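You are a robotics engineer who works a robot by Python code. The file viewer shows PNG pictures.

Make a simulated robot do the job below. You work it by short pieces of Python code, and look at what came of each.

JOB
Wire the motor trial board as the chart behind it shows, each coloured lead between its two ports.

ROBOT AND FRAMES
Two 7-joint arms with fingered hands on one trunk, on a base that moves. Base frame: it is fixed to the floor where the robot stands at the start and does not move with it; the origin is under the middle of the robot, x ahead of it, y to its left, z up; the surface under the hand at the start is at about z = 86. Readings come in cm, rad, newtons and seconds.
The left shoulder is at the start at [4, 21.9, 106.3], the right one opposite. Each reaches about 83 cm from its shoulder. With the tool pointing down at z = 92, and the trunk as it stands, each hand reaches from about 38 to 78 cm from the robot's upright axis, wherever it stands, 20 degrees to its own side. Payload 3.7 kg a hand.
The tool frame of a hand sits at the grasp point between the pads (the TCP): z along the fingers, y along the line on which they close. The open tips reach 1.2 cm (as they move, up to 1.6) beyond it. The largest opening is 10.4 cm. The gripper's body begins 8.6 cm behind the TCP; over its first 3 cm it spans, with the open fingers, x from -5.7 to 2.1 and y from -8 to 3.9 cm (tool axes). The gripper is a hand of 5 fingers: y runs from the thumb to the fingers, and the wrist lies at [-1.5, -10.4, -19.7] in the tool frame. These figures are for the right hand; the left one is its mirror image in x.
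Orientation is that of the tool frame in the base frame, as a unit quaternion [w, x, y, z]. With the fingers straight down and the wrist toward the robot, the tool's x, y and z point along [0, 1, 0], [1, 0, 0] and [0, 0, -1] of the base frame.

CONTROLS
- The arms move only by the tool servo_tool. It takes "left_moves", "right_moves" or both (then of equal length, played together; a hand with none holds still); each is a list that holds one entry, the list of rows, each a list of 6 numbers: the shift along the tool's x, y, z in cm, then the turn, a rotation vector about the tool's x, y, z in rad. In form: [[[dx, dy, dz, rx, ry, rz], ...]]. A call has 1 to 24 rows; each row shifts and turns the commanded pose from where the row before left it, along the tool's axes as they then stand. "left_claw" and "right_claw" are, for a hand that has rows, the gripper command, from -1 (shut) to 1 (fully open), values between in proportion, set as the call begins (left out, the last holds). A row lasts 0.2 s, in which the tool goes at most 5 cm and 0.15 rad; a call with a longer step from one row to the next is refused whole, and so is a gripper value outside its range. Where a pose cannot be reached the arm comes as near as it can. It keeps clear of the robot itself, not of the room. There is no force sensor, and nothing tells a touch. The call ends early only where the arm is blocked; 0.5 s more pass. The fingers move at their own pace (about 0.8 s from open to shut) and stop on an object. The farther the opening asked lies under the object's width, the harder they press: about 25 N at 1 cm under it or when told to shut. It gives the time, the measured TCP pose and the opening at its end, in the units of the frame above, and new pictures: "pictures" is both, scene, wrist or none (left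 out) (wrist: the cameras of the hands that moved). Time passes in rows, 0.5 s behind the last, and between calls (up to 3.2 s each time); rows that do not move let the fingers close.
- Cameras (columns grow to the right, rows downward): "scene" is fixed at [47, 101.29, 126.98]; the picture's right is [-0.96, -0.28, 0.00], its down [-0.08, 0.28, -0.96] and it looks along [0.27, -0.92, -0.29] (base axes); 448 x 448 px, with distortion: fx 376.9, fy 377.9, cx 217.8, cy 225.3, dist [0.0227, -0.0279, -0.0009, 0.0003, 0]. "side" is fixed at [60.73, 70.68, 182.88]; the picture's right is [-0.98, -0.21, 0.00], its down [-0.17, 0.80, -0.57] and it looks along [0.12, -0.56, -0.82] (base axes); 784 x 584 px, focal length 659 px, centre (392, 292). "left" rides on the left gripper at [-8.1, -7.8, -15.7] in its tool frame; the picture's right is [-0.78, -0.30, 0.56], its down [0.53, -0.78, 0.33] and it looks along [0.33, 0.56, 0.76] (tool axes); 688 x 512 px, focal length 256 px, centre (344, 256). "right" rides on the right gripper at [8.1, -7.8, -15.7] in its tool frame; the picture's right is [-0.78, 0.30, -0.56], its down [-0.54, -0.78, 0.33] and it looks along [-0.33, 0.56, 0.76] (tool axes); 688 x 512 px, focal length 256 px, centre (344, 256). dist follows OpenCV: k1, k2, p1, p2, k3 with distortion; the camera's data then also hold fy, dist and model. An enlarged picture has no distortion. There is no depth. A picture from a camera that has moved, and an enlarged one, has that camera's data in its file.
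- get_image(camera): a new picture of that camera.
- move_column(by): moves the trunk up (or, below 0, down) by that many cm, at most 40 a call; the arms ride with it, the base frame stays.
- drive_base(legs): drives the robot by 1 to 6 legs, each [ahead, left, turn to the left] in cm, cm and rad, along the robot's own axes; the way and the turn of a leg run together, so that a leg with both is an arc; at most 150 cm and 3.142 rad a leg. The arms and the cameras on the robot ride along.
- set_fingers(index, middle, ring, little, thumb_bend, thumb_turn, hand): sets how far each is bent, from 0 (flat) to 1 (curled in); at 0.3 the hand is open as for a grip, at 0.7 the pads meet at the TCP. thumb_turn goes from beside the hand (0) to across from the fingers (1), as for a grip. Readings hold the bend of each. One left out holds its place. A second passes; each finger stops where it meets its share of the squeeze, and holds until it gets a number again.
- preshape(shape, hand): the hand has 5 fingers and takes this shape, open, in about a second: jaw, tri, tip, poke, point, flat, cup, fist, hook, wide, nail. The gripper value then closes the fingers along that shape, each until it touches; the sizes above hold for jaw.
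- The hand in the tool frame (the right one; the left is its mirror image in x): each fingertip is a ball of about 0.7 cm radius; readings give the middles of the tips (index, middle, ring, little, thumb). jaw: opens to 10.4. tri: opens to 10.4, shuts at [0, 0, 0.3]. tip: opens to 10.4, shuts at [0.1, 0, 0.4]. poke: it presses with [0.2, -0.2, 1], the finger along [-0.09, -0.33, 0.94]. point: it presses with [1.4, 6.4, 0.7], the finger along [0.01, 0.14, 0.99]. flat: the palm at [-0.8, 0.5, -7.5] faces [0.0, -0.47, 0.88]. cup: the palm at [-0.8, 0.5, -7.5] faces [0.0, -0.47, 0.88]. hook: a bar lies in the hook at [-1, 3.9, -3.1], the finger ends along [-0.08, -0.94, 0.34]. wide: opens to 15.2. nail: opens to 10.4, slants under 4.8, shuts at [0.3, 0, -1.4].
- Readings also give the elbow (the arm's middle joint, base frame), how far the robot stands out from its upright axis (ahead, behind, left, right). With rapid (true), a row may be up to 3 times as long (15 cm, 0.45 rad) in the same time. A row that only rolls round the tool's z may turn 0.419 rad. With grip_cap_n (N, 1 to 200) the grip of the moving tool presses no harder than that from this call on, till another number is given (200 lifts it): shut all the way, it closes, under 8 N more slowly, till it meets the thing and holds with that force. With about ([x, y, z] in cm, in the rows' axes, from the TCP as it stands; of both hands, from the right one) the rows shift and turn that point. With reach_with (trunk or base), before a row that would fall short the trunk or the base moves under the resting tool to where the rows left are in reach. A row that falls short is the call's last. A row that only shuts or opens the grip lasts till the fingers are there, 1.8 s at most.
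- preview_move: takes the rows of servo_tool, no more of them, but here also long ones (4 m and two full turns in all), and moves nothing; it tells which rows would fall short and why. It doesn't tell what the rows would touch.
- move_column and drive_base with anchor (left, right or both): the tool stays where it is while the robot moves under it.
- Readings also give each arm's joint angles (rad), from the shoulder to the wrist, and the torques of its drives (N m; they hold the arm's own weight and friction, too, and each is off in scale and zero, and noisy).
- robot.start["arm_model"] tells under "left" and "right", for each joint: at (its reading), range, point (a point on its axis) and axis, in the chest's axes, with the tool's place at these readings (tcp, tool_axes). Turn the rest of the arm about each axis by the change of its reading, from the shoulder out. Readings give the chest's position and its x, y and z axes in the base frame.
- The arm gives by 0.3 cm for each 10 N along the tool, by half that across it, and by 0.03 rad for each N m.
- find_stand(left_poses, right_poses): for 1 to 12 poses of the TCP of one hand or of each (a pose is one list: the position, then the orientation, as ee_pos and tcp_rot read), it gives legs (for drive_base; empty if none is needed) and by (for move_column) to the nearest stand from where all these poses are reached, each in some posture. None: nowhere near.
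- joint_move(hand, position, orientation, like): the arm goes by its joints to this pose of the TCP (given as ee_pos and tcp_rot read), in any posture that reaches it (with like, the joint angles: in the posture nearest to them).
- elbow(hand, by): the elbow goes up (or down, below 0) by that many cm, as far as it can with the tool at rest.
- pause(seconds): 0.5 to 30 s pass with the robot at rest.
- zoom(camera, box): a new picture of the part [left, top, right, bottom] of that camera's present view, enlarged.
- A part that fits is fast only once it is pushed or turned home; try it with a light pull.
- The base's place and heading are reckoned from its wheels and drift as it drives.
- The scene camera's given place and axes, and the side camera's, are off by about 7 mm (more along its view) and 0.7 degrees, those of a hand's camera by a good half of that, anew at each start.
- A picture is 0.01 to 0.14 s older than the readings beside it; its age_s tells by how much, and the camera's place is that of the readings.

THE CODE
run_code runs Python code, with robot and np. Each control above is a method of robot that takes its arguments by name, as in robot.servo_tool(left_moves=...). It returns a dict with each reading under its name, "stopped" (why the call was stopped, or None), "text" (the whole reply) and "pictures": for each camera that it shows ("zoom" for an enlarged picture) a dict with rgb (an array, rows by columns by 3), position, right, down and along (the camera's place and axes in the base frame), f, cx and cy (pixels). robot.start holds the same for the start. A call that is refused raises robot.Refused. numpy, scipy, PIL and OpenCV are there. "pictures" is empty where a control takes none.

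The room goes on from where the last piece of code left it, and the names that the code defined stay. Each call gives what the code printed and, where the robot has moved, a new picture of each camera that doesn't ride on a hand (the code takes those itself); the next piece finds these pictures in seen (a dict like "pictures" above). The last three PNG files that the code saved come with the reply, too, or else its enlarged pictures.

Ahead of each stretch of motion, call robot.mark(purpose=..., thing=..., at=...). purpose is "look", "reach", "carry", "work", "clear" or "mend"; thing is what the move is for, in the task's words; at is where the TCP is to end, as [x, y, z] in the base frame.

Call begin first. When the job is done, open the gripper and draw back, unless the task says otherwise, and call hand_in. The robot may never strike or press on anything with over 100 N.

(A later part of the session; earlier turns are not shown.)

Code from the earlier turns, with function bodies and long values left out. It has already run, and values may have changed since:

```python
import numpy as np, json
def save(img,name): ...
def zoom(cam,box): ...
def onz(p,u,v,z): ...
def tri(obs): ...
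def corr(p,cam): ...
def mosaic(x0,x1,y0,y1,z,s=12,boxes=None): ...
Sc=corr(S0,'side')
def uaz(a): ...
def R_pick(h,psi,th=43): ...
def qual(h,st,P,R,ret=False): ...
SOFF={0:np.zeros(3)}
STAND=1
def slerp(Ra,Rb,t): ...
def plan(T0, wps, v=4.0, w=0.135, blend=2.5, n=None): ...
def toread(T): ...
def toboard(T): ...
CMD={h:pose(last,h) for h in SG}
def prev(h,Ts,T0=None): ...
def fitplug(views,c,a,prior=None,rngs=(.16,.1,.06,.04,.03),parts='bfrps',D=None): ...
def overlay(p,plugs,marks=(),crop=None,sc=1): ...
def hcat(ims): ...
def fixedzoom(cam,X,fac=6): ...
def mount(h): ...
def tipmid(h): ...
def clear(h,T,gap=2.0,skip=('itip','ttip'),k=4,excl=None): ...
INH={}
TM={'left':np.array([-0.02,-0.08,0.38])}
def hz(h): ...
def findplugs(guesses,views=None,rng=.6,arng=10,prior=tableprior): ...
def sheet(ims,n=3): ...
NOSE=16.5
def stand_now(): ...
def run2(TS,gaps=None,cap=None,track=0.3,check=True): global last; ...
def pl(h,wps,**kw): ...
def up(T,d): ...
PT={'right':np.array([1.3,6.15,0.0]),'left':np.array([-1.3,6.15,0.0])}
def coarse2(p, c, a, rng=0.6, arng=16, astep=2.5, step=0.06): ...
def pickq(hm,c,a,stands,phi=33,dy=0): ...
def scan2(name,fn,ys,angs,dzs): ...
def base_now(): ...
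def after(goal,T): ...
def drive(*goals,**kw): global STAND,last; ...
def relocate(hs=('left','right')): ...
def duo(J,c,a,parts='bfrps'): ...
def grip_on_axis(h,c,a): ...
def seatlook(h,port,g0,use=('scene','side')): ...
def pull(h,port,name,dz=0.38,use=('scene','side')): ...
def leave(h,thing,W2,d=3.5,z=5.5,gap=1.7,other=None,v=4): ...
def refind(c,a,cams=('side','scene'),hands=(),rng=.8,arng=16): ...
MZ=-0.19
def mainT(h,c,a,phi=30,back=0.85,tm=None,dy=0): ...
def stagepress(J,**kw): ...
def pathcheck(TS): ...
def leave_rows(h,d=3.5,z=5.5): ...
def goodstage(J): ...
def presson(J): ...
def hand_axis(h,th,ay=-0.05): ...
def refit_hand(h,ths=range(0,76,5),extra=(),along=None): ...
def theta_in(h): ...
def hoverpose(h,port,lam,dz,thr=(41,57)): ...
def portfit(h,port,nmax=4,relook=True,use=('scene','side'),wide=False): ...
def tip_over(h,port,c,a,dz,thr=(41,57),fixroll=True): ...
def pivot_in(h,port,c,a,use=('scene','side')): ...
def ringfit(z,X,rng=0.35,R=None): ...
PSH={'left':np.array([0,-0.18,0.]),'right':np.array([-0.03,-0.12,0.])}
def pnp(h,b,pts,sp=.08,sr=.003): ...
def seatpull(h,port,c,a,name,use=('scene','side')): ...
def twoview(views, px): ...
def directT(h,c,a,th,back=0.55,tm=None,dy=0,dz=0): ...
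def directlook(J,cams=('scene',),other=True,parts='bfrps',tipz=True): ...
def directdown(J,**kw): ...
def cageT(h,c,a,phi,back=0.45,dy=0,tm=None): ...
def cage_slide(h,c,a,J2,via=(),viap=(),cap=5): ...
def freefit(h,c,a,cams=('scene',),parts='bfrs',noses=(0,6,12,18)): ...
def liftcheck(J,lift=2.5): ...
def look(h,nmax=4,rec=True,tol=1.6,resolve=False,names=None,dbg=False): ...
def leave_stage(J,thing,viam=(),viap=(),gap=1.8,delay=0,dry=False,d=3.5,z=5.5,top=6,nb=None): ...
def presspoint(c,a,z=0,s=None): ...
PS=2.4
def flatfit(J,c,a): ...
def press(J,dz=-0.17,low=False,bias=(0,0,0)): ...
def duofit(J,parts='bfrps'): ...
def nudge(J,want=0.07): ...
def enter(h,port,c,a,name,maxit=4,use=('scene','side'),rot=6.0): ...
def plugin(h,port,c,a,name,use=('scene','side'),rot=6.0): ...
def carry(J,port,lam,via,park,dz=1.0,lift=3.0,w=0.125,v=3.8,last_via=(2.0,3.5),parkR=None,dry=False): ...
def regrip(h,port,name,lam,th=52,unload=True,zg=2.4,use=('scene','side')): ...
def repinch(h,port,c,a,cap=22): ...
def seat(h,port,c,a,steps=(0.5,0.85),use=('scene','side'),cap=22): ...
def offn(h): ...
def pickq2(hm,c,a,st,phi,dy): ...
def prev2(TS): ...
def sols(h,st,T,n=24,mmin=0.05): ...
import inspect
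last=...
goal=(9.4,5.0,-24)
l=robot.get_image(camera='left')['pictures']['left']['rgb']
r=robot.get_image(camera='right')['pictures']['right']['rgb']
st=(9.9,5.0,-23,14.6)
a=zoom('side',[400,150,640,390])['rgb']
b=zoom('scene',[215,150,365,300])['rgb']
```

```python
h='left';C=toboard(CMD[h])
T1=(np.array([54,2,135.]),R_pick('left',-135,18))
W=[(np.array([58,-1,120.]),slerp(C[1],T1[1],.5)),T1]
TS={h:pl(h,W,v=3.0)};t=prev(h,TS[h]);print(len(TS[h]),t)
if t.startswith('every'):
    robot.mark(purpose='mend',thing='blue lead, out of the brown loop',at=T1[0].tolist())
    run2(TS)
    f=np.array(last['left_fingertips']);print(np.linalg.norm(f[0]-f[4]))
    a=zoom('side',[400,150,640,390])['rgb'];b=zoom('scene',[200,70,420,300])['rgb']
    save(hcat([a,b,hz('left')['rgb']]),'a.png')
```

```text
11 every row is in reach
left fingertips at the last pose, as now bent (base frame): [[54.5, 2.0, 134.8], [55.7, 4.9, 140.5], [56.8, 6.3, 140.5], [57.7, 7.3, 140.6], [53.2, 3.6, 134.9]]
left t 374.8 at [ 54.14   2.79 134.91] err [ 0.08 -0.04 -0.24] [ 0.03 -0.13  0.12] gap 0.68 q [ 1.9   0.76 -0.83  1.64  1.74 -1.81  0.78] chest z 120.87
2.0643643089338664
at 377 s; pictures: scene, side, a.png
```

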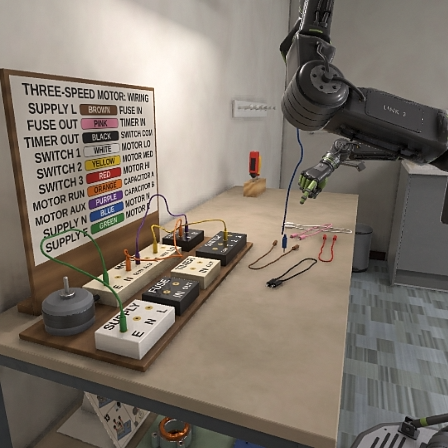

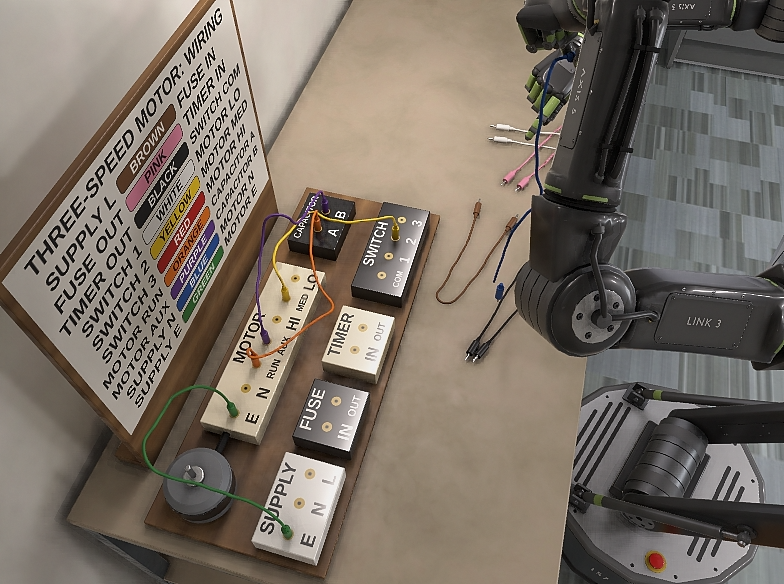

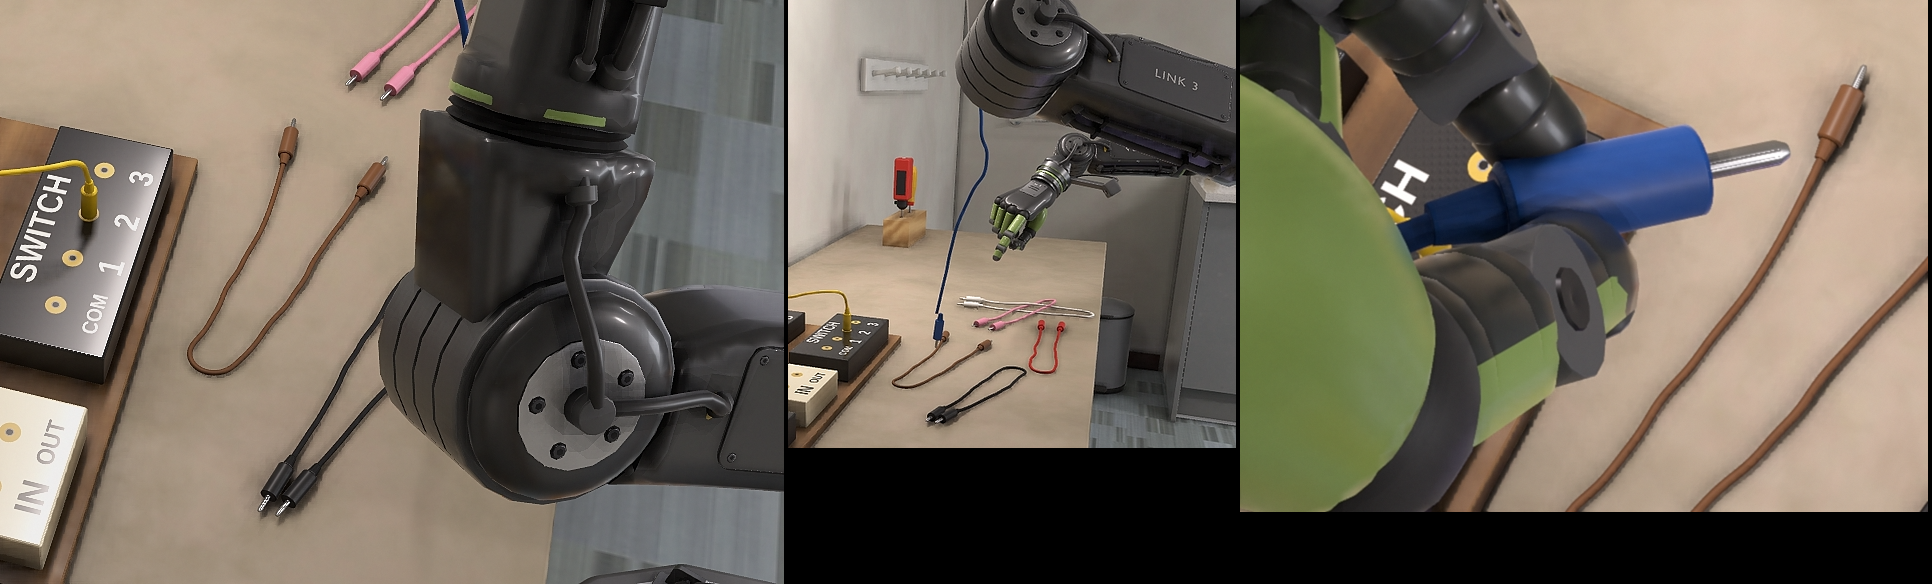

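```python
X=np.array([57,4,92.]);zs=fixedzoom('side',X,4);zc=fixedzoom('scene',X,4)
im=refit_hand('left',range(35,66,5),along=0.6)
save(hcat([zs['rgb'],zc['rgb'],im]),'a.png')
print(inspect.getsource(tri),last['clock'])
for hd in (-60,-80,-100,-120,-140):
    print(hd,[pickq2('left',np.array([64.,y,86.35]),uaz(hd),stand_now(),33,0) for y in (14,19)])
```

```text
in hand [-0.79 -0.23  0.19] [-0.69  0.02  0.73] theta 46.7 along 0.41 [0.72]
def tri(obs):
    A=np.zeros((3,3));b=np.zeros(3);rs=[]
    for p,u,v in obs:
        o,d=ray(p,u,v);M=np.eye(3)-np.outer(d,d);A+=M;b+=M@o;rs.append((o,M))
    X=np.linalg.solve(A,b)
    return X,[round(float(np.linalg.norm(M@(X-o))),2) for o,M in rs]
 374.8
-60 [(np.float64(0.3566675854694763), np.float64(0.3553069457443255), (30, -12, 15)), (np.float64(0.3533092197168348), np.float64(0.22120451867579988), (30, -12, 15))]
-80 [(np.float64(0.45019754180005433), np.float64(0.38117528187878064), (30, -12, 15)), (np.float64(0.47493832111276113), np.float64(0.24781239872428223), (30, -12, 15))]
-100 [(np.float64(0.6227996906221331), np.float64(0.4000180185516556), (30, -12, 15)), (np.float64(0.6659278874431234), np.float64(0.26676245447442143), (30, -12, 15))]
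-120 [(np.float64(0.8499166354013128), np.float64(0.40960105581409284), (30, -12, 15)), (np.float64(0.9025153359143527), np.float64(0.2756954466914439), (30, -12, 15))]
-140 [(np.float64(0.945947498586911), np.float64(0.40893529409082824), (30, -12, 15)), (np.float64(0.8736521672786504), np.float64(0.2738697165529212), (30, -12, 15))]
at 382 s; pictures: a.png
```

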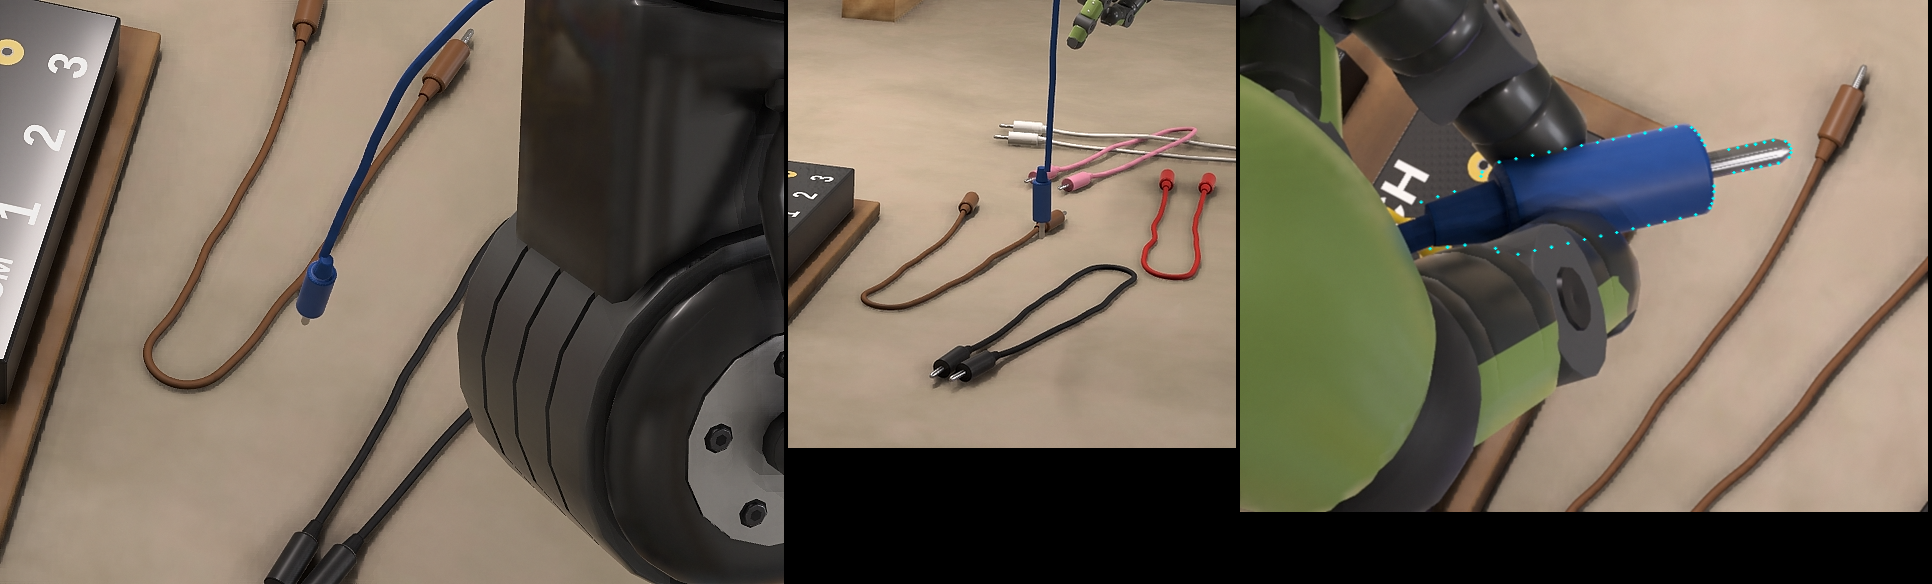

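```python
def inhand(hm,th0=None):
    tm=tipmid(hm);ct,at=INH[hm]
    if th0 is not None: at=hand_axis(hm,th0);ct=tm+0.6*at
    z=hz(hm);o,R=mount(hm);q=dict(z);q['position']=o;q['right'],q['down'],q['along']=R.T
    ct,at=coarse2(q,ct,at,.45,12)
    ct,at,inl=fitplug([q],ct,at,prior=lambda cc,aa:np.r_[((cc-tm)-((cc-tm)@aa)*aa)/0.06,(aa[1]+0.04)/0.04],rngs=(.12,.08,.05,.03));INH[hm]=(ct,at);d=ct-tm
    print('in hand',ct,at,'th %.0f along %.2f'%(theta_in(hm),d@at),'off',d-(d@at)*at,inl);return overlay(q,[(ct,at)])
im=inhand('left',49);save(im,'a.png')
X,e=tri([(zs,315,290),(zc,254,203)]);C=toboard(CMD['left']);print(X,e,X-C[0])
f=np.array(last['left_fingertips']);print(f[0],f[4])
```

```text
in hand [-0.59  0.01  0.75] [-0.71  0.01  0.7 ] th 45 along 0.69 off [-0.06  0.09 -0.06] [0.79]
[57.67  5.5  94.  ] [2.57, 2.57] [  3.65   3.51 -40.93]
[-0.09  0.93  0.47] [ 0.01 -1.11  0.17]
at 385 s; pictures: a.png
```

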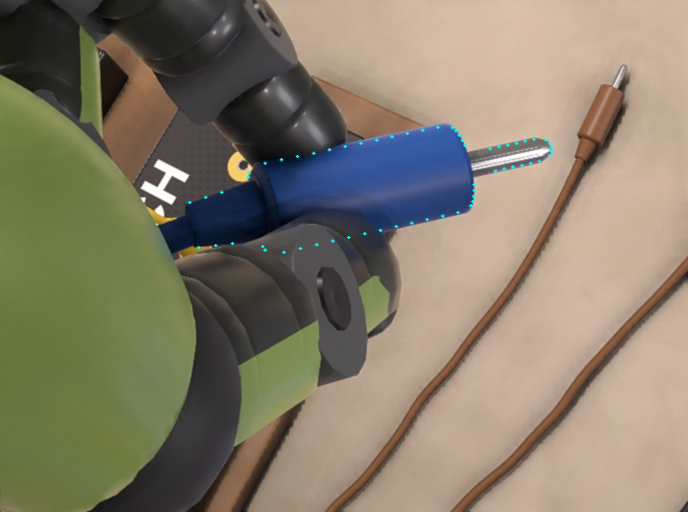

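```python
h='left';lam=192
H=up(hoverpose(h,'SUP_N',lam,1.0),-PSH[h]);C=toboard(CMD[h]);print(PSH,clear(h,up(H,PSH[h]+[0,0,-2.4]),1.1,k=3))
A_=(np.array([61,9.8,131.]),slerp(C[1],H[1],0.05))
P1=pl(h,[A_],n=7)[:-1]
P1=[toread((C[0]+(A_[0]-C[0])*k/7,slerp(C[1],A_[1],k/7))) for k in range(1,8)]
W=[(np.array(p,float),slerp(C[1],H[1],f)) for p,f in (((61.5,15,127.5),.12),((62.5,25,123),.25),((64,37,115),.5),((67,47,104.5),.8))]+[up(H,uaz(lam)*2+[0,0,3.5]),H]
P2=plan(P1[-1],[toread(w) for w in W],v=3.6,w=0.125)
TS={h:P1+P2};print(len(TS[h]));d,e=pathcheck(TS)
t=prev(h,TS[h][::-2][::-1]+[toread(up(H,-1.5)),toread(up(H,-3.6))]);print(t)
if t.startswith('every'):
    robot.mark(purpose='carry',thing='blue lead to SUPPLY N',at=H[0].tolist())
    if run2(TS):
        f=np.array(last['left_fingertips']);print(np.linalg.norm(f[0]-f[4]))
        c,a,im=portfit(h,'SUP_N');save(im,'a.png')
```

```text
{'left': array([-0.08, -0.07,  0.01]), 'right': array([-0.03, -0.12,  0.  ])} [(1.26, 'ttip', 'SUP_L'), (1.3, 'itip', 'SUP_L'), (1.5, 'ttip', 'plug SUP_E')]
26
  hands apart min [39.9 39.6] at [0 0] room {'left': ((1.51, 'ttip', 'plug SUP_E'), 25)}
left hand would fall short: row 15 (row 15: joint 5 at its end (1 is at the shoulder); short by 1.9 cm and 0.0 rad; another posture of the arm reaches the last pose; with reach_with the robot looks for a place from which the rows are in reach)
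left fingertips at the last pose, as now bent (base frame): [[79.2, 46.3, 91.2], [75.2, 46.5, 96.3], [75.9, 46.8, 97.9], [76.4, 47.0, 99.1], [78.6, 48.2, 91.4]]
at 390 s; pictures: scene, side
```

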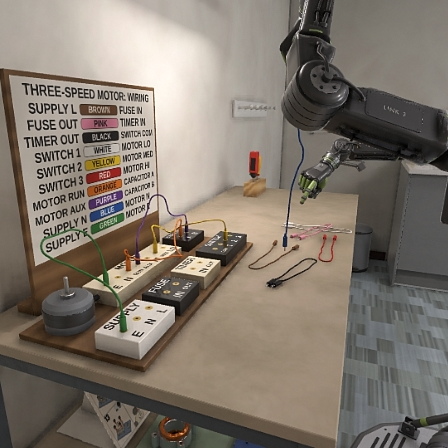

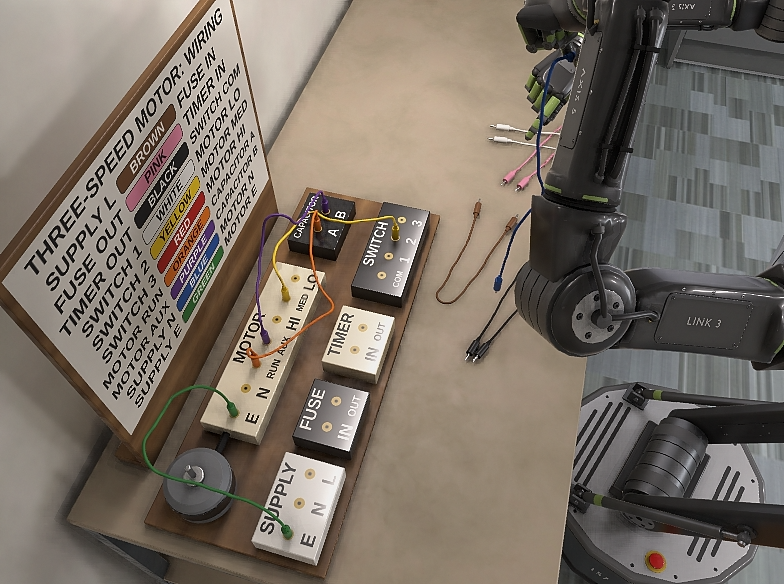

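```python
for lam in (192,202,212):
    H=up(hoverpose(h,'SUP_N',lam,1.0),-PSH[h]);print(lam,clear(h,up(H,PSH[h]+[0,0,-2.4]),1.1,k=3));sols(h,stand_now(),up(H,-3),n=16,mmin=0.0)
    W=[(np.array(p,float),slerp(C[1],H[1],f)) for p,f in (((61.5,15,127.5),.12),((62.5,25,123),.25),((64,37,115),.5),((67,47,104.5),.8))]+[up(H,uaz(lam)*2+[0,0,3.5]),H]
    P2=plan(P1[-1],[toread(w) for w in W],v=3.6,w=0.125);TS={h:P1+P2}
    print(prev(h,TS[h][::-2][::-1]+[toread(up(H,-1.5)),toread(up(H,-3.6)),toread(up(H,-6)),toread(up(H,-9))])[:200])
print(last['left_elbow'])
```

```text
192 [(1.26, 'ttip', 'SUP_L'), (1.3, 'itip', 'SUP_L'), (1.5, 'ttip', 'plug SUP_E')]
    [ 1.36  0.49  1.86  1.1  -0.56 -1.62 -2.96] elbow [ 30.  39. 115.] 0.04
    [ 1.14  0.46  1.62  1.1  -0.21 -1.7  -2.76] elbow [ 29.  38. 109.] 0.24
    [ 0.92  0.47  1.38  1.1   0.15 -1.71 -2.55] elbow [ 26.  38. 105.] 0.30
    [ 0.7   0.53  1.15  1.1   0.5  -1.64 -2.34] elbow [ 21.  39. 101.] 0.37
    [ 0.5   0.63  0.92  1.1   0.84 -1.51 -2.18] elbow [ 17.  42. 100.] 0.50
    [ 0.31  0.77  0.7   1.1   1.15 -1.33 -2.06] elbow [ 12.  45. 101.] 0.68
    [ 0.14  0.93  0.49  1.1   1.46 -1.12 -2.  ] elbow [  8.  48. 103.] 0.88
    [ 0.    1.12  0.27  1.1   1.8  -0.91 -2.02] elbow [  6.  51. 108.] 0.98
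    [-0.07  1.31 -0.    1.1   2.21 -0.72 -2.14] elbow [  5.  52. 113.] 0.65
    [ 0.4   1.5  -0.81  1.1   2.77 -0.59 -2.42] elbow [  7.  53. 118.] 0.09
    [ 1.76  0.69  2.32  1.1   1.95  1.3  -0.09] elbow [ 27.  43. 124.] 0.24
    [1.57 0.57 2.1  1.1  2.26 1.48 0.02] elbow [ 30.  40. 120.] 0.47
    [1.36 0.49 1.86 1.1  2.59 1.62 0.18] elbow [ 30.  39. 115.] 0.28
    [ 0.7   0.53  1.15  1.1  -2.64  1.64  0.8 ] elbow [ 21.  39. 101.] 0.23
    [ 0.5   0.63  0.92  1.1  -2.31  1.51  0.96] elbow [ 17.  42. 100.] 0.50
    [ 0.31  0.77  0.7   1.1  -1.99  1.33  1.08] elbow [ 12.  45. 101.] 0.68
    [ 0.14  0.93  0.49  1.1  -1.68  1.12  1.14] elbow [  8.  48. 103.] 0.88
    [ 0.    1.12  0.27  1.1  -1.34  0.91  1.12] elbow [  6.  51. 108.] 1.07
    [-0.07  1.31 -0.    1.1  -0.93  0.72  1.  ] elbow [  5.  52. 113.] 1.07
    [ 0.4   1.5  -0.81  1.1  -0.37  0.59  0.72] elbow [  7.  53. 118.] 1.07
    [ 1.94  0.84  2.54  1.1   1.63  1.09 -0.14] elbow [ 23.  46. 127.] 0.03
    [-0.94  1.74  0.2   1.1  -2.86 -0.58 -2.81] elbow [ 10.  53. 123.] 0.00
    [-0.94  1.74  0.2   1.1   0.28  0.58  0.34] elbow [ 10.  53. 123.] 0.21
    [-0.93  1.94 -0.16  1.1   0.85  0.69  0.03] elbow [ 14.  52. 126.] 0.23
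    [-1.04  2.13 -0.39  1.1   1.29  0.88 -0.11] elbow [ 19.  49. 127.] 0.11
left hand would fall short: row 15 (row 15: joint 5 at its end (1 is at the shoulder); short by 1.9 cm and 0.0 rad; another posture of the arm reaches the last pose; with reach_with the robot looks fo
202 [(1.26, 'ttip', 'SUP_L'), (1.3, 'itip', 'SUP_L'), (1.61, 'ttip', 'plug SUP_E')]
    [ 1.4   0.4   1.89  1.26 -0.54 -1.51 -2.92] elbow [ 32.  36. 116.] 0.08
    [ 1.17  0.35  1.66  1.26 -0.23 -1.6  -2.7 ] elbow [ 30.  35. 109.] 0.30
    [ 0.94  0.36  1.41  1.26  0.09 -1.62 -2.46] elbow [ 27.  35. 104.] 0.39
    [ 0.7   0.42  1.18  1.26  0.41 -1.56 -2.23] elbow [ 23.  37. 100.] 0.45
    [ 0.49  0.53  0.95  1.26  0.7  -1.43 -2.03] elbow [17. 39. 98.] 0.58
    [ 0.28  0.68  0.74  1.26  0.98 -1.25 -1.87] elbow [12. 43. 98.] 0.75
    [ 0.1   0.85  0.55  1.26  1.24 -1.04 -1.75] elbow [  8.  46. 101.] 0.97
    [-0.07  1.05  0.36  1.26  1.52 -0.81 -1.7 ] elbow [  5.  50. 106.] 1.08
    [-0.21  1.27  0.17  1.26  1.87 -0.57 -1.75] elbow [  4.  52. 112.] 0.94
    [-0.24  1.49 -0.13  1.26  2.45 -0.37 -2.04] elbow [  5.  53. 118.] 0.41
    [ 2.02  0.8   2.54  1.26 -1.37 -0.94  2.94] elbow [ 24.  45. 129.] 0.03
    [ 1.83  0.63  2.34  1.26  2.04  1.16 -0.11] elbow [ 28.  42. 126.] 0.23
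    [1.63 0.49 2.12 1.26 2.31 1.36 0.03] elbow [ 31.  38. 121.] 0.44
    [1.4  0.4  1.89 1.26 2.6  1.51 0.22] elbow [ 32.  36. 116.] 0.26
    [ 0.7   0.42  1.18  1.26 -2.74  1.56  0.91] elbow [ 23.  37. 100.] 0.13
    [ 0.49  0.53  0.95  1.26 -2.44  1.43  1.11] elbow [17. 39. 98.] 0.42
    [ 0.28  0.68  0.74  1.26 -2.16  1.25  1.27] elbow [12. 43. 98.] 0.70
    [ 0.1   0.85  0.55  1.26 -1.9   1.04  1.39] elbow [  8.  46. 101.] 0.96
    [-0.07  1.05  0.36  1.26 -1.62  0.81  1.44] elbow [  5.  50. 106.] 1.08
    [-0.21  1.27  0.17  1.26 -1.27  0.57  1.4 ] elbow [  4.  52. 112.] 0.94
    [-0.24  1.49 -0.13  1.26 -0.69  0.37  1.1 ] elbow [  5.  53. 118.] 0.92
    [ 2.02  0.8   2.54  1.26  1.77  0.94 -0.2 ] elbow [ 24.  45. 129.] 0.03
    [-0.69  1.72  0.    1.26 -2.85 -0.32 -2.74] elbow [  8.  53. 123.] 0.01
    [-0.94  2.15 -0.42  1.26 -1.67 -0.7   2.92] elbow [ 18.  49. 129.] 0.08
    [-1.12  2.34 -0.6   1.26 -1.37 -0.94  2.94] elbow [ 24.  45. 129.] 0.03
    [-0.69  1.72  0.    1.26  0.29  0.32  0.4 ] elbow [  8.  53. 123.] 0.46
    [-0.79  1.94 -0.23  1.26  1.05  0.47 -0.09] elbow [ 13.  52. 127.] 0.36
    [-0.94  2.15 -0.42  1.26  1.47  0.7  -0.22] elbow [ 18.  49. 129.] 0.21
    [-1.12  2.34 -0.6   1.26  1.77  0.94 -0.2 ] elbow [ 24.  45. 129.] 0.03
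left hand would fall short: row 16 (row 16: joint 5 at its end (1 is at the shoulder); short by 2.1 cm and 0.0 rad; another posture of the arm reaches the last pose; with reach_with the robot looks fo
212 [(1.26, 'ttip', 'SUP_L'), (1.3, 'itip', 'SUP_L'), (1.77, 'ttip', 'plug SUP_E')]
    [ 1.45  0.32  1.92  1.37 -0.52 -1.37 -2.87] elbow [ 33.  33. 117.] 0.13
    [ 1.21  0.26  1.68  1.37 -0.26 -1.47 -2.63] elbow [ 32.  32. 110.] 0.37
    [ 0.96  0.26  1.43  1.37  0.02 -1.5  -2.38] elbow [ 29.  32. 104.] 0.51
    [ 0.72  0.32  1.19  1.37  0.29 -1.46 -2.12] elbow [24. 34. 99.] 0.55
    [ 0.49  0.44  0.96  1.37  0.55 -1.35 -1.89] elbow [18. 37. 97.] 0.66
    [ 0.29  0.6   0.75  1.37  0.79 -1.19 -1.68] elbow [12. 41. 97.] 0.82
    [ 0.1   0.78  0.56  1.37  1.   -0.99 -1.5 ] elbow [  8.  45. 100.] 1.02
    [-0.08  1.    0.38  1.37  1.2  -0.76 -1.35] elbow [  4.  49. 104.] 1.08
    [-0.24  1.23  0.21  1.37  1.41 -0.51 -1.23] elbow [  3.  52. 111.] 0.92
    [-0.37  1.46  0.03  1.37  1.7  -0.26 -1.22] elbow [  5.  53. 117.] 0.78
    [ 2.08  0.76  2.56  1.37 -1.18 -0.79  2.85] elbow [ 24.  45. 130.] 0.01
    [ 1.89  0.58  2.37  1.37  2.17  1.02 -0.13] elbow [ 29.  40. 128.] 0.20
    [1.68 0.42 2.15 1.37 2.38 1.22 0.05] elbow [ 32.  36. 123.] 0.41
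    [1.45 0.32 1.92 1.37 2.62 1.37 0.27] elbow [ 33.  33. 117.] 0.24
    [ 0.72  0.32  1.19  1.37 -2.85  1.46  1.02] elbow [24. 34. 99.] 0.01
    [ 0.49  0.44  0.96  1.37 -2.59  1.35  1.25] elbow [18. 37. 97.] 0.27
    [ 0.29  0.6   0.75  1.37 -2.35  1.19  1.46] elbow [12. 41. 97.] 0.51
    [ 0.1   0.78  0.56  1.37 -2.14  0.99  1.65] elbow [  8.  45. 100.] 0.72
    [-0.08  1.    0.38  1.37 -1.94  0.76  1.8 ] elbow [  4.  49. 104.] 0.92
    [-0.24  1.23  0.21  1.37 -1.73  0.51  1.91] elbow [  3.  52. 111.] 0.92
    [-0.37  1.46  0.03  1.37 -1.44  0.26  1.92] elbow [  5.  53. 117.] 0.78
    [ 2.08  0.76  2.56  1.37  1.97  0.79 -0.29] elbow [ 24.  45. 130.] 0.01
    [-0.59  1.7  -0.06  1.37 -2.86 -0.07 -2.66] elbow [  8.  53. 123.] 0.00
    [-0.73  1.94 -0.24  1.37 -1.65 -0.29  2.7 ] elbow [ 13.  52. 128.] 0.30
    [-0.89  2.17 -0.4   1.37 -1.38 -0.55  2.74] elbow [ 18.  48. 130.] 0.26
    [-1.06  2.38 -0.58  1.37 -1.18 -0.79  2.85] elbow [ 24.  45. 130.] 0.09
    [-0.59  1.7  -0.06  1.37  0.28  0.07  0.48] elbow [  8.  53. 123.] 0.56
    [-0.73  1.94 -0.24  1.37  1.5   0.29 -0.44] elbow [ 13.  52. 128.] 0.42
    [-0.89  2.17 -0.4   1.37  1.76  0.55 -0.41] elbow [ 18.  48. 130.] 0.26
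    [-1.06  2.38 -0.58  1.37  1.97  0.79 -0.29] elbow [ 24.  45. 130.] 0.09
every row is in reach
left fingertips at the last pose, as now bent (base frame): [[79.5, 46.4, 85.8], [75.7, 45.3, 90.9], [76.2, 45.8, 92.5], [76.6, 46.2, 93.7], [78.3, 48.0, 85.9]]
[50.79, 33.12, 129.68]
at 391 s; pictures: scene, side
```

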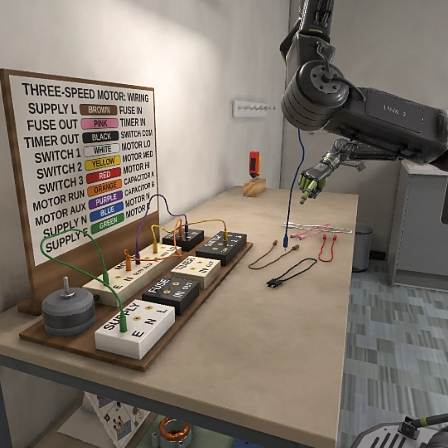

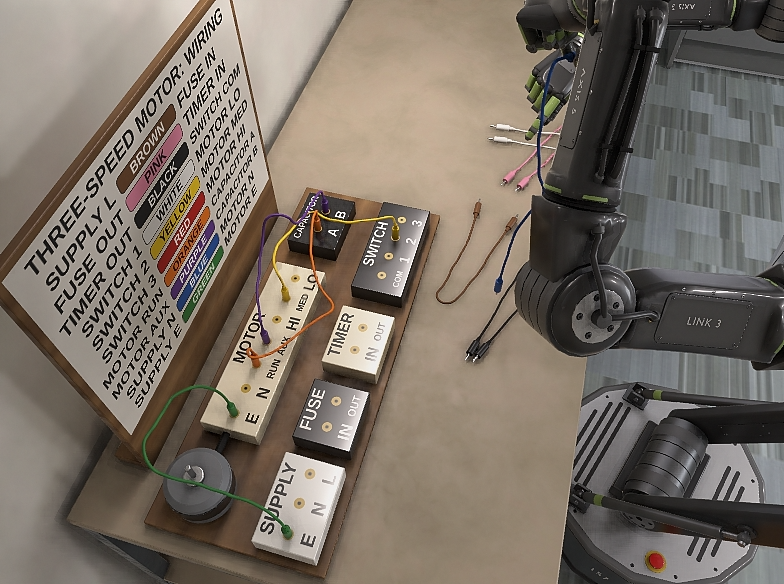

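```python
lam=210;H=up(hoverpose(h,'SUP_N',lam,1.0),-PSH[h])
W=[(np.array(p,float),slerp(C[1],H[1],f)) for p,f in (((61.5,15,127.5),.12),((62.5,25,123),.25),((64,37,115),.5),((67.5,46,104.5),.8))]+[up(H,uaz(lam)*2+[0,0,3.5]),H]
P2=plan(P1[-1],[toread(w) for w in W],v=3.6,w=0.125);TS={h:P1+P2};d,e=pathcheck(TS)
t=prev(h,TS[h][::-2][::-1]+[toread(up(H,-1.5)),toread(up(H,-4.5))]);print(t[:100])
if t.startswith('every'):
    robot.mark(purpose='carry',thing='blue lead to SUPPLY N',at=H[0].tolist())
    if run2(TS):
        f=np.array(last['left_fingertips']);print(np.linalg.norm(f[0]-f[4]))
        c,a,im=portfit(h,'SUP_N');save(im,'a.png')
```

```text
hands apart min [39.9 39.6] at [0 0] room {'left': ((1.78, 'ttip', 'plug SUP_E'), 25)}
every row is in reach
left fingertips at the last pose, as now bent (base frame): [[79.5, 46.4, 90.3
left t 399.1 at [78.82 47.16 95.07] err [-0.15  0.17 -0.07] [ 0.05 -0.02 -0.07] gap 0.68 q [ 1.3   1.63 -1.68  1.4   2.02 -0.25 -1.46] chest z 120.82
1.979419106707824
look left 4 -> 4 shift [-0.01 -0.12  0.03] [ 0.06 -0.02 -0.05] rms 0.33
in hand [-0.59  0.03  0.83] [-0.73 -0.03  0.68] th 43 off [0.07 0.13 0.08] along 0.65 [0.72 0.77 0.34] 
 tip-port [0.14 0.22 0.8 ] axis [-0.05  0.02 -1.  ]
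at 399 s; pictures: scene, side, a.png
```

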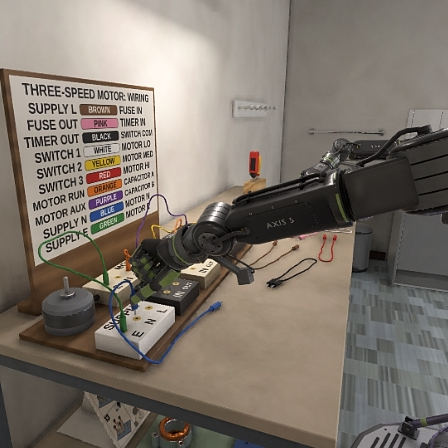

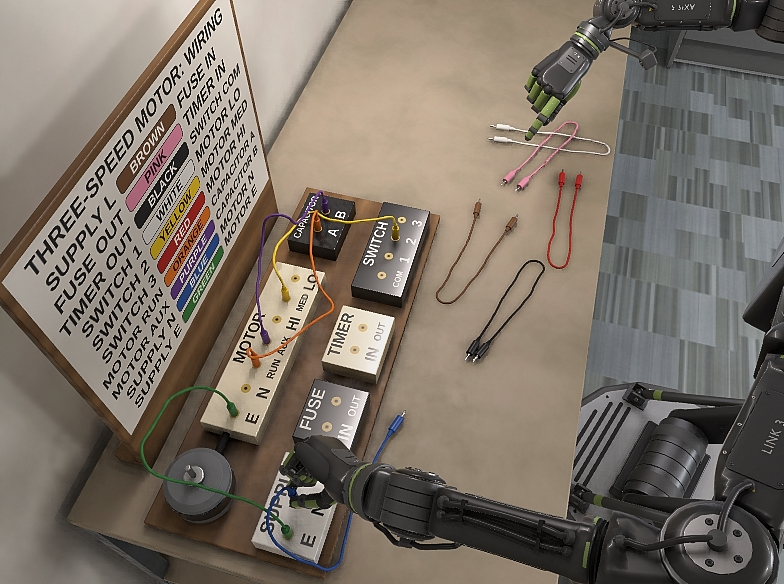

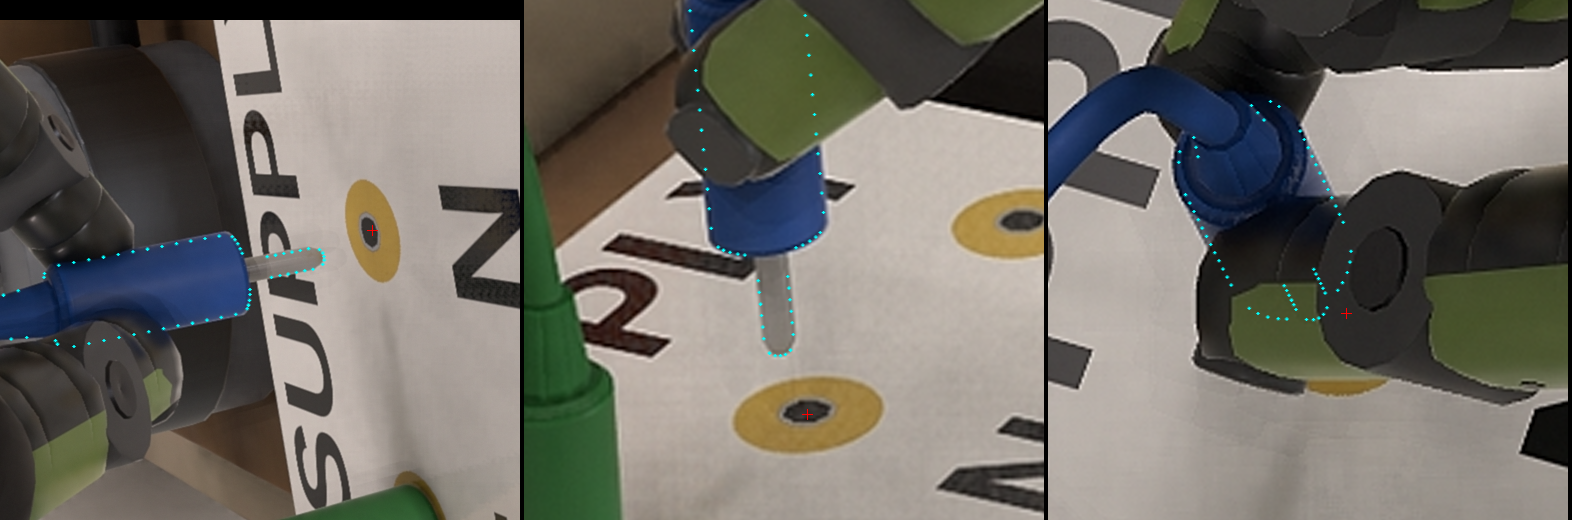

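```python
ok,c,a=plugin('left','SUP_N',c,a,'blue lead')
```

```text
left t 399.8 at [78.8  46.82 94.43] err [ 0.01  0.01 -0.09] [-0.18  0.03  0.13] gap 0.68 q [ 1.29  1.62 -1.69  1.4   2.03 -0.23 -1.46] chest z 120.82
look left 3 -> 4 shift [ 0.2  -0.01  0.03] [ 0.   -0.04  0.04] rms 0.78
in hand [-0.58  0.04  0.86] [-0.73 -0.03  0.68] th 43 off [0.09 0.14 0.1 ] along 0.66 [0.8  0.74 0.36] 
 tip-port [-0.    0.02  0.16] axis [-0.04  0.02 -1.  ]
left t 400.6 at [78.77 46.71 93.99] err [-0.01 -0.09  0.08] [-0.11 -0.06  0.01] gap 0.68 q [ 1.29  1.62 -1.7   1.4   2.07 -0.21 -1.49] chest z 120.82
look left 3 -> 4 shift [0.11 0.03 0.01] [ 0.06 -0.02 -0.01] rms 0.45
in hand [-0.55  0.03  0.84] [-0.72 -0.05  0.69] th 44 off [0.08 0.14 0.1 ] along 0.63 [0.67 0.62 0.41] 
 tip-port [-0.01  0.03 -0.31] axis [-0.04  0.04 -1.  ]
left t 401.9 at [78.58 46.83 92.79] err [-0.   -0.18  0.46] [-0.16 -0.44  0.06] gap 0.65 q [ 1.28  1.61 -1.74  1.38  2.23 -0.17 -1.66] chest z 120.83
look left 3 -> 4 shift [0.12 0.04 0.07] [-0.1  -0.    0.03] rms 0.46
  gap 0.11 top leans [ 0.2 -0.9] [0.84 0.66 0.5 ] off [ 0.14 -0.13 -0.  ] along 0.64 read-cmd [-0.   -0.18  0.46] fgap 0.65
left t 402.8 at [78.55 46.91 92.52] err [ 0.01 -0.2   1.04] [-0.17 -0.98  0.13] gap 0.65 q [ 1.28  1.6  -1.76  1.37  2.35 -0.15 -1.77] chest z 120.87
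look left 3 -> 4 shift [ 0.14 -0.11  0.06] [-0.04 -0.   -0.11] rms 0.48
  gap 0.01 top leans [ 0.7 -0.6] [0.73 0.57 0.5 ] off [ 0.17 -0.16 -0.  ] along 0.50 read-cmd [ 0.01 -0.2   1.04] fgap 0.65
  force [-3.7  -2.83 21.56]
left t 403.7 at [78.43 46.98 92.71] err [-0.13 -0.02 -0.34] [-0.03  0.23 -0.05] gap 0.64 q [ 1.27  1.61 -1.72  1.39  2.18 -0.19 -1.6 ] chest z 120.84
look left 3 -> 4 shift [ 0.12  0.06 -0.02] [-0.08  0.    0.05] rms 0.45
  gap -0.01 top leans [-1.3  0.6] [0.73 0.64 0.57] off [ 0.2  -0.16  0.01] along 0.69 read-cmd [-0.13 -0.02 -0.34] fgap 0.64
entered True gap -0.01 ['CAP_B', 'M_AUX', 'M_RUN', 'CAP_A', 'SUP_E', 'M_E', 'SW_2', 'M_MED', 'SUP_N']
at 404 s; pictures: scene, side, a.png
```

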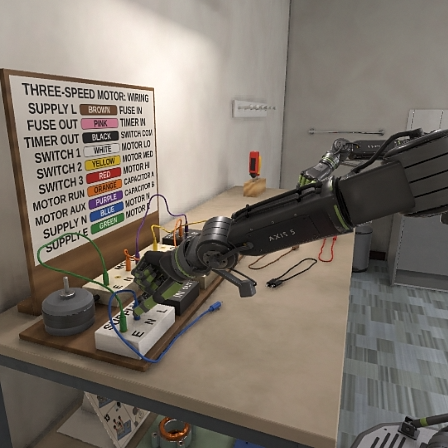

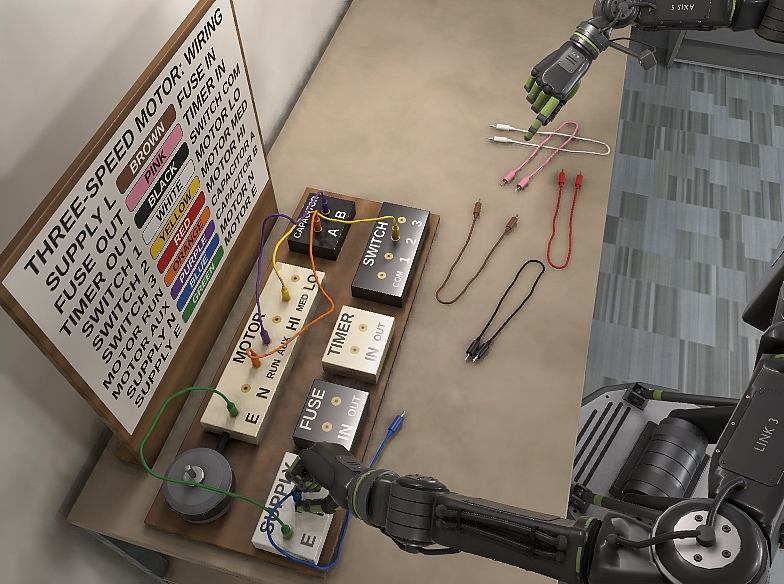

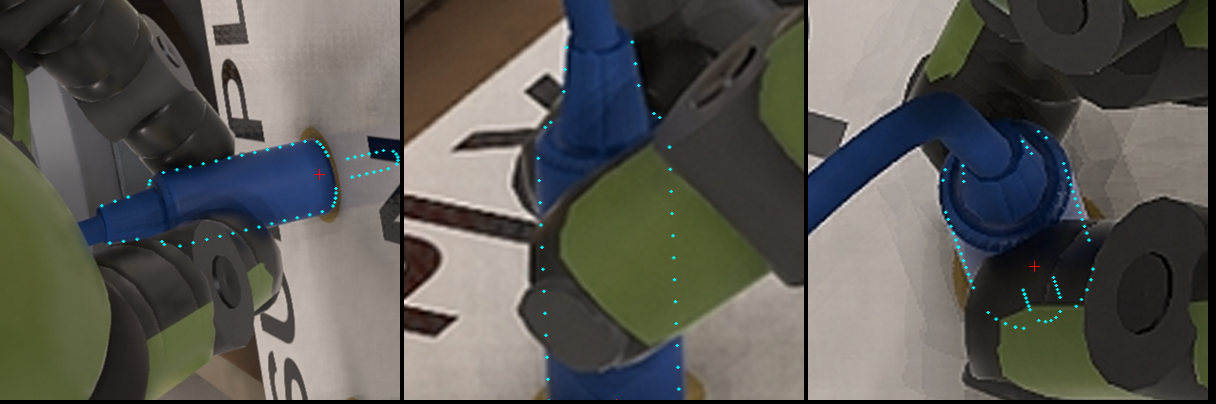

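```python
im0=mosaic(55,85,15,60,86.3,18)
s=corr(zoom('side',[360,390,440,460]),'side')
g=onz(Sc if False else s,s['rgb'].shape[1]*(397-360)/80,s['rgb'].shape[0]*(423-390)/70,86.35);print(g)
(r,),im=findplugs([(g[0],g[1],-108)],rng=1.2,arng=15);c,a=r
save(sheet([im0,im],1),'a.png')
for phi,dy in ((33,0),(33,-10),(33,10),(25,0)):
    Tm=mainT('left',c,a,phi,dy=dy);print(phi,dy,clear('left',Tm,1.6,k=2),pickq2('left',c,a,stand_now(),phi,dy))
scan2('pick2',lambda S:pickq('left',c,a,S),[4.3,6],[-25,-20,-15,-10,-5,0],[15,8,2])
```

```text
[68.89 29.99 86.35]
plug [68.94 30.23 86.36] -110.2 [0.93 0.98]
33 0 [(-0.22, 'mPIP', 'FUSE_OUT'), (-0.14, 'lMCP', 'FUSE_OUT')] (np.float64(0.9633949109042429), -1, (120, 5, -30))
33 -10 [(-0.69, 'rPIP', 'FUSE_OUT'), (-0.52, 'mPIP', 'FUSE_OUT')] (np.float64(0.8039868076681337), -1, (120, 5, -30))
33 10 [(0.21, 'mPIP', 'FUSE_OUT'), (0.27, 'iDIP', 'board')] (np.float64(0.9888643919710629), -1, (120, 5, -30))
25 0 [(-0.1, 'mPIP', 'FUSE_OUT'), (0.0, 'rPIP', 'FUSE_OUT')] (np.float64(1.042014202795837), -1, (120, 5, -30))
pick2  angs [-25, -20, -15, -10, -5, 0]
   dz=15  y=4 ...123 | y=6 ..0124
   dz=8   y=4 ...124 | y=6 ..1234
   dz=2   y=4 ..0134 | y=6 ..1234
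at 404 s; pictures: a.png
```

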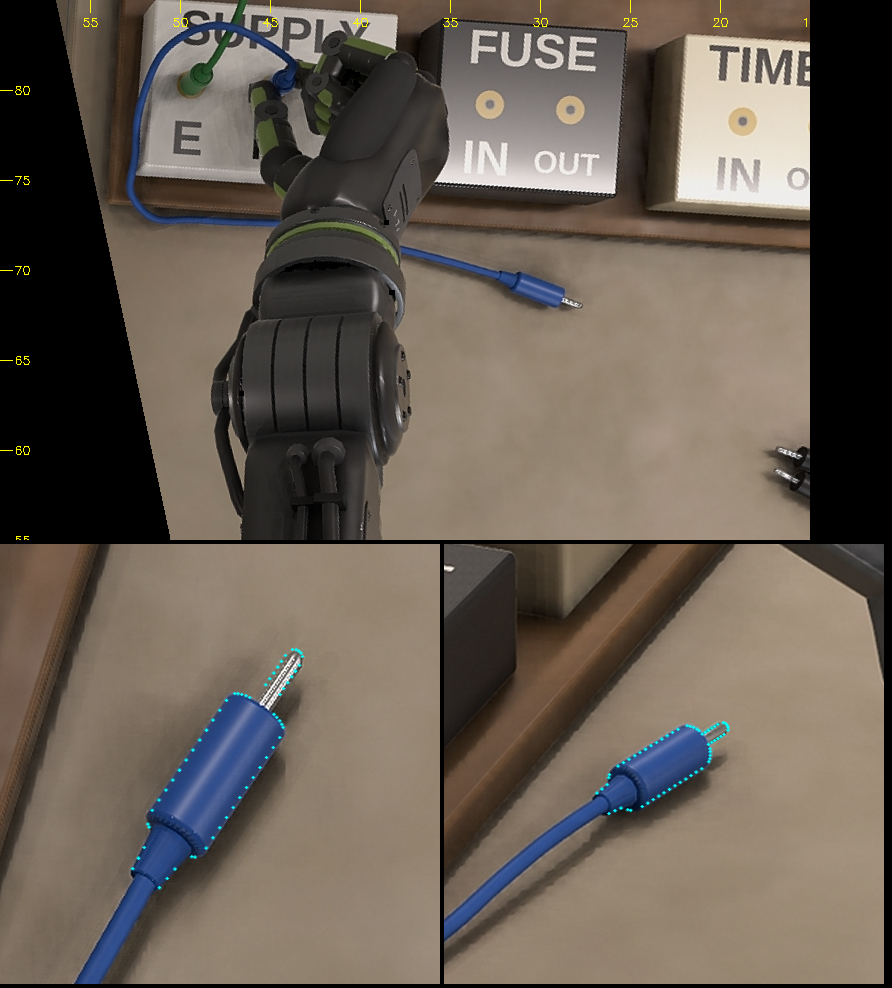

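```python
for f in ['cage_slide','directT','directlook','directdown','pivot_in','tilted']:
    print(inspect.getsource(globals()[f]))
print(TM,MZ,NOSE,PS,PT)
for p in ((65,24),(64.5,22),(64,20),(62,23),(60,24)):
    for hd in (-110,-100):
        cc=np.array([*p,86.35]);Tm=mainT('left',cc,uaz(hd),33);print(p,hd,clear('left',Tm,1.6,k=1),pickq2('left',cc,uaz(hd),stand_now(),33,0))
```

```text
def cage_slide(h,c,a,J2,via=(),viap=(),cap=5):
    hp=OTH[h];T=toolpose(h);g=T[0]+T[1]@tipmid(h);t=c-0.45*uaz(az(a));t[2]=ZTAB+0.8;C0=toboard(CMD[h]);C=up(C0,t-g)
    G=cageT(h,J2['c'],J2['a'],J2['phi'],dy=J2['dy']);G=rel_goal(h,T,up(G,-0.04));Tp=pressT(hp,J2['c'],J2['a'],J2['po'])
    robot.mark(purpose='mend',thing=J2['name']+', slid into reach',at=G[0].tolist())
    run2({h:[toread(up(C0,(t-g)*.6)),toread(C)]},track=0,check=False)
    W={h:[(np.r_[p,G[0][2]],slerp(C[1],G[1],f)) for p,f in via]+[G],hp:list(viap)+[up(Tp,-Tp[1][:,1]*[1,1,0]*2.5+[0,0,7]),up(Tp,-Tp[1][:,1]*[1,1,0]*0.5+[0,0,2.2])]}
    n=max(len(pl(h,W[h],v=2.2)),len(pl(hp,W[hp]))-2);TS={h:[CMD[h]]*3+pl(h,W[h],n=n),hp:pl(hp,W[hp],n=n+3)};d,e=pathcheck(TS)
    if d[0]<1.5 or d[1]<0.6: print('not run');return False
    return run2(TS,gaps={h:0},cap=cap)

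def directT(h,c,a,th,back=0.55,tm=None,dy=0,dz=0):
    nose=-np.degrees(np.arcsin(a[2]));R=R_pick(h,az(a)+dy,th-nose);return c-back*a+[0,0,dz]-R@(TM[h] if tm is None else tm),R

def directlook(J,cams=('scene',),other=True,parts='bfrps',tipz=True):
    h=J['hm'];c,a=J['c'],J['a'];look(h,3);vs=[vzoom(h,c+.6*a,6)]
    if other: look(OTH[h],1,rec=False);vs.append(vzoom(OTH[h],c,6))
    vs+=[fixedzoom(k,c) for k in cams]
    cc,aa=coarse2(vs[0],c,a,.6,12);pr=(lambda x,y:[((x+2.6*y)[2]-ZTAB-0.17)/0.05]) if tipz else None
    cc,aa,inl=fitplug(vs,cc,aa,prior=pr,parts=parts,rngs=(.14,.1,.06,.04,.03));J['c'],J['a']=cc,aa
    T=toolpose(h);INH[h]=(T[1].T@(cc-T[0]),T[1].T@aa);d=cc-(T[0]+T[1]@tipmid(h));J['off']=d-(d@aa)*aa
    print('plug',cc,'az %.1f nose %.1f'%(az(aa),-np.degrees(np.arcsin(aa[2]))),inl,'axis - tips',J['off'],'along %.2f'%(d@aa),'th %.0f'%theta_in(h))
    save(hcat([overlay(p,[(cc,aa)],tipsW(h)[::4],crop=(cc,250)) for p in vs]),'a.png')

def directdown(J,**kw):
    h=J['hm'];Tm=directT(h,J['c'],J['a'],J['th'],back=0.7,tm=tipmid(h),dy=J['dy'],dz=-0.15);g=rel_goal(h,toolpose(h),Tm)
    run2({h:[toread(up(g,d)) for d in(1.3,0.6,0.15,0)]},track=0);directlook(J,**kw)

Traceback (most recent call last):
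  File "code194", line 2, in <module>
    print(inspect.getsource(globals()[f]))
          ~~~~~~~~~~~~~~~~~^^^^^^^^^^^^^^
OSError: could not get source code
at 404 s; pictures: none, as the robot has not moved
```

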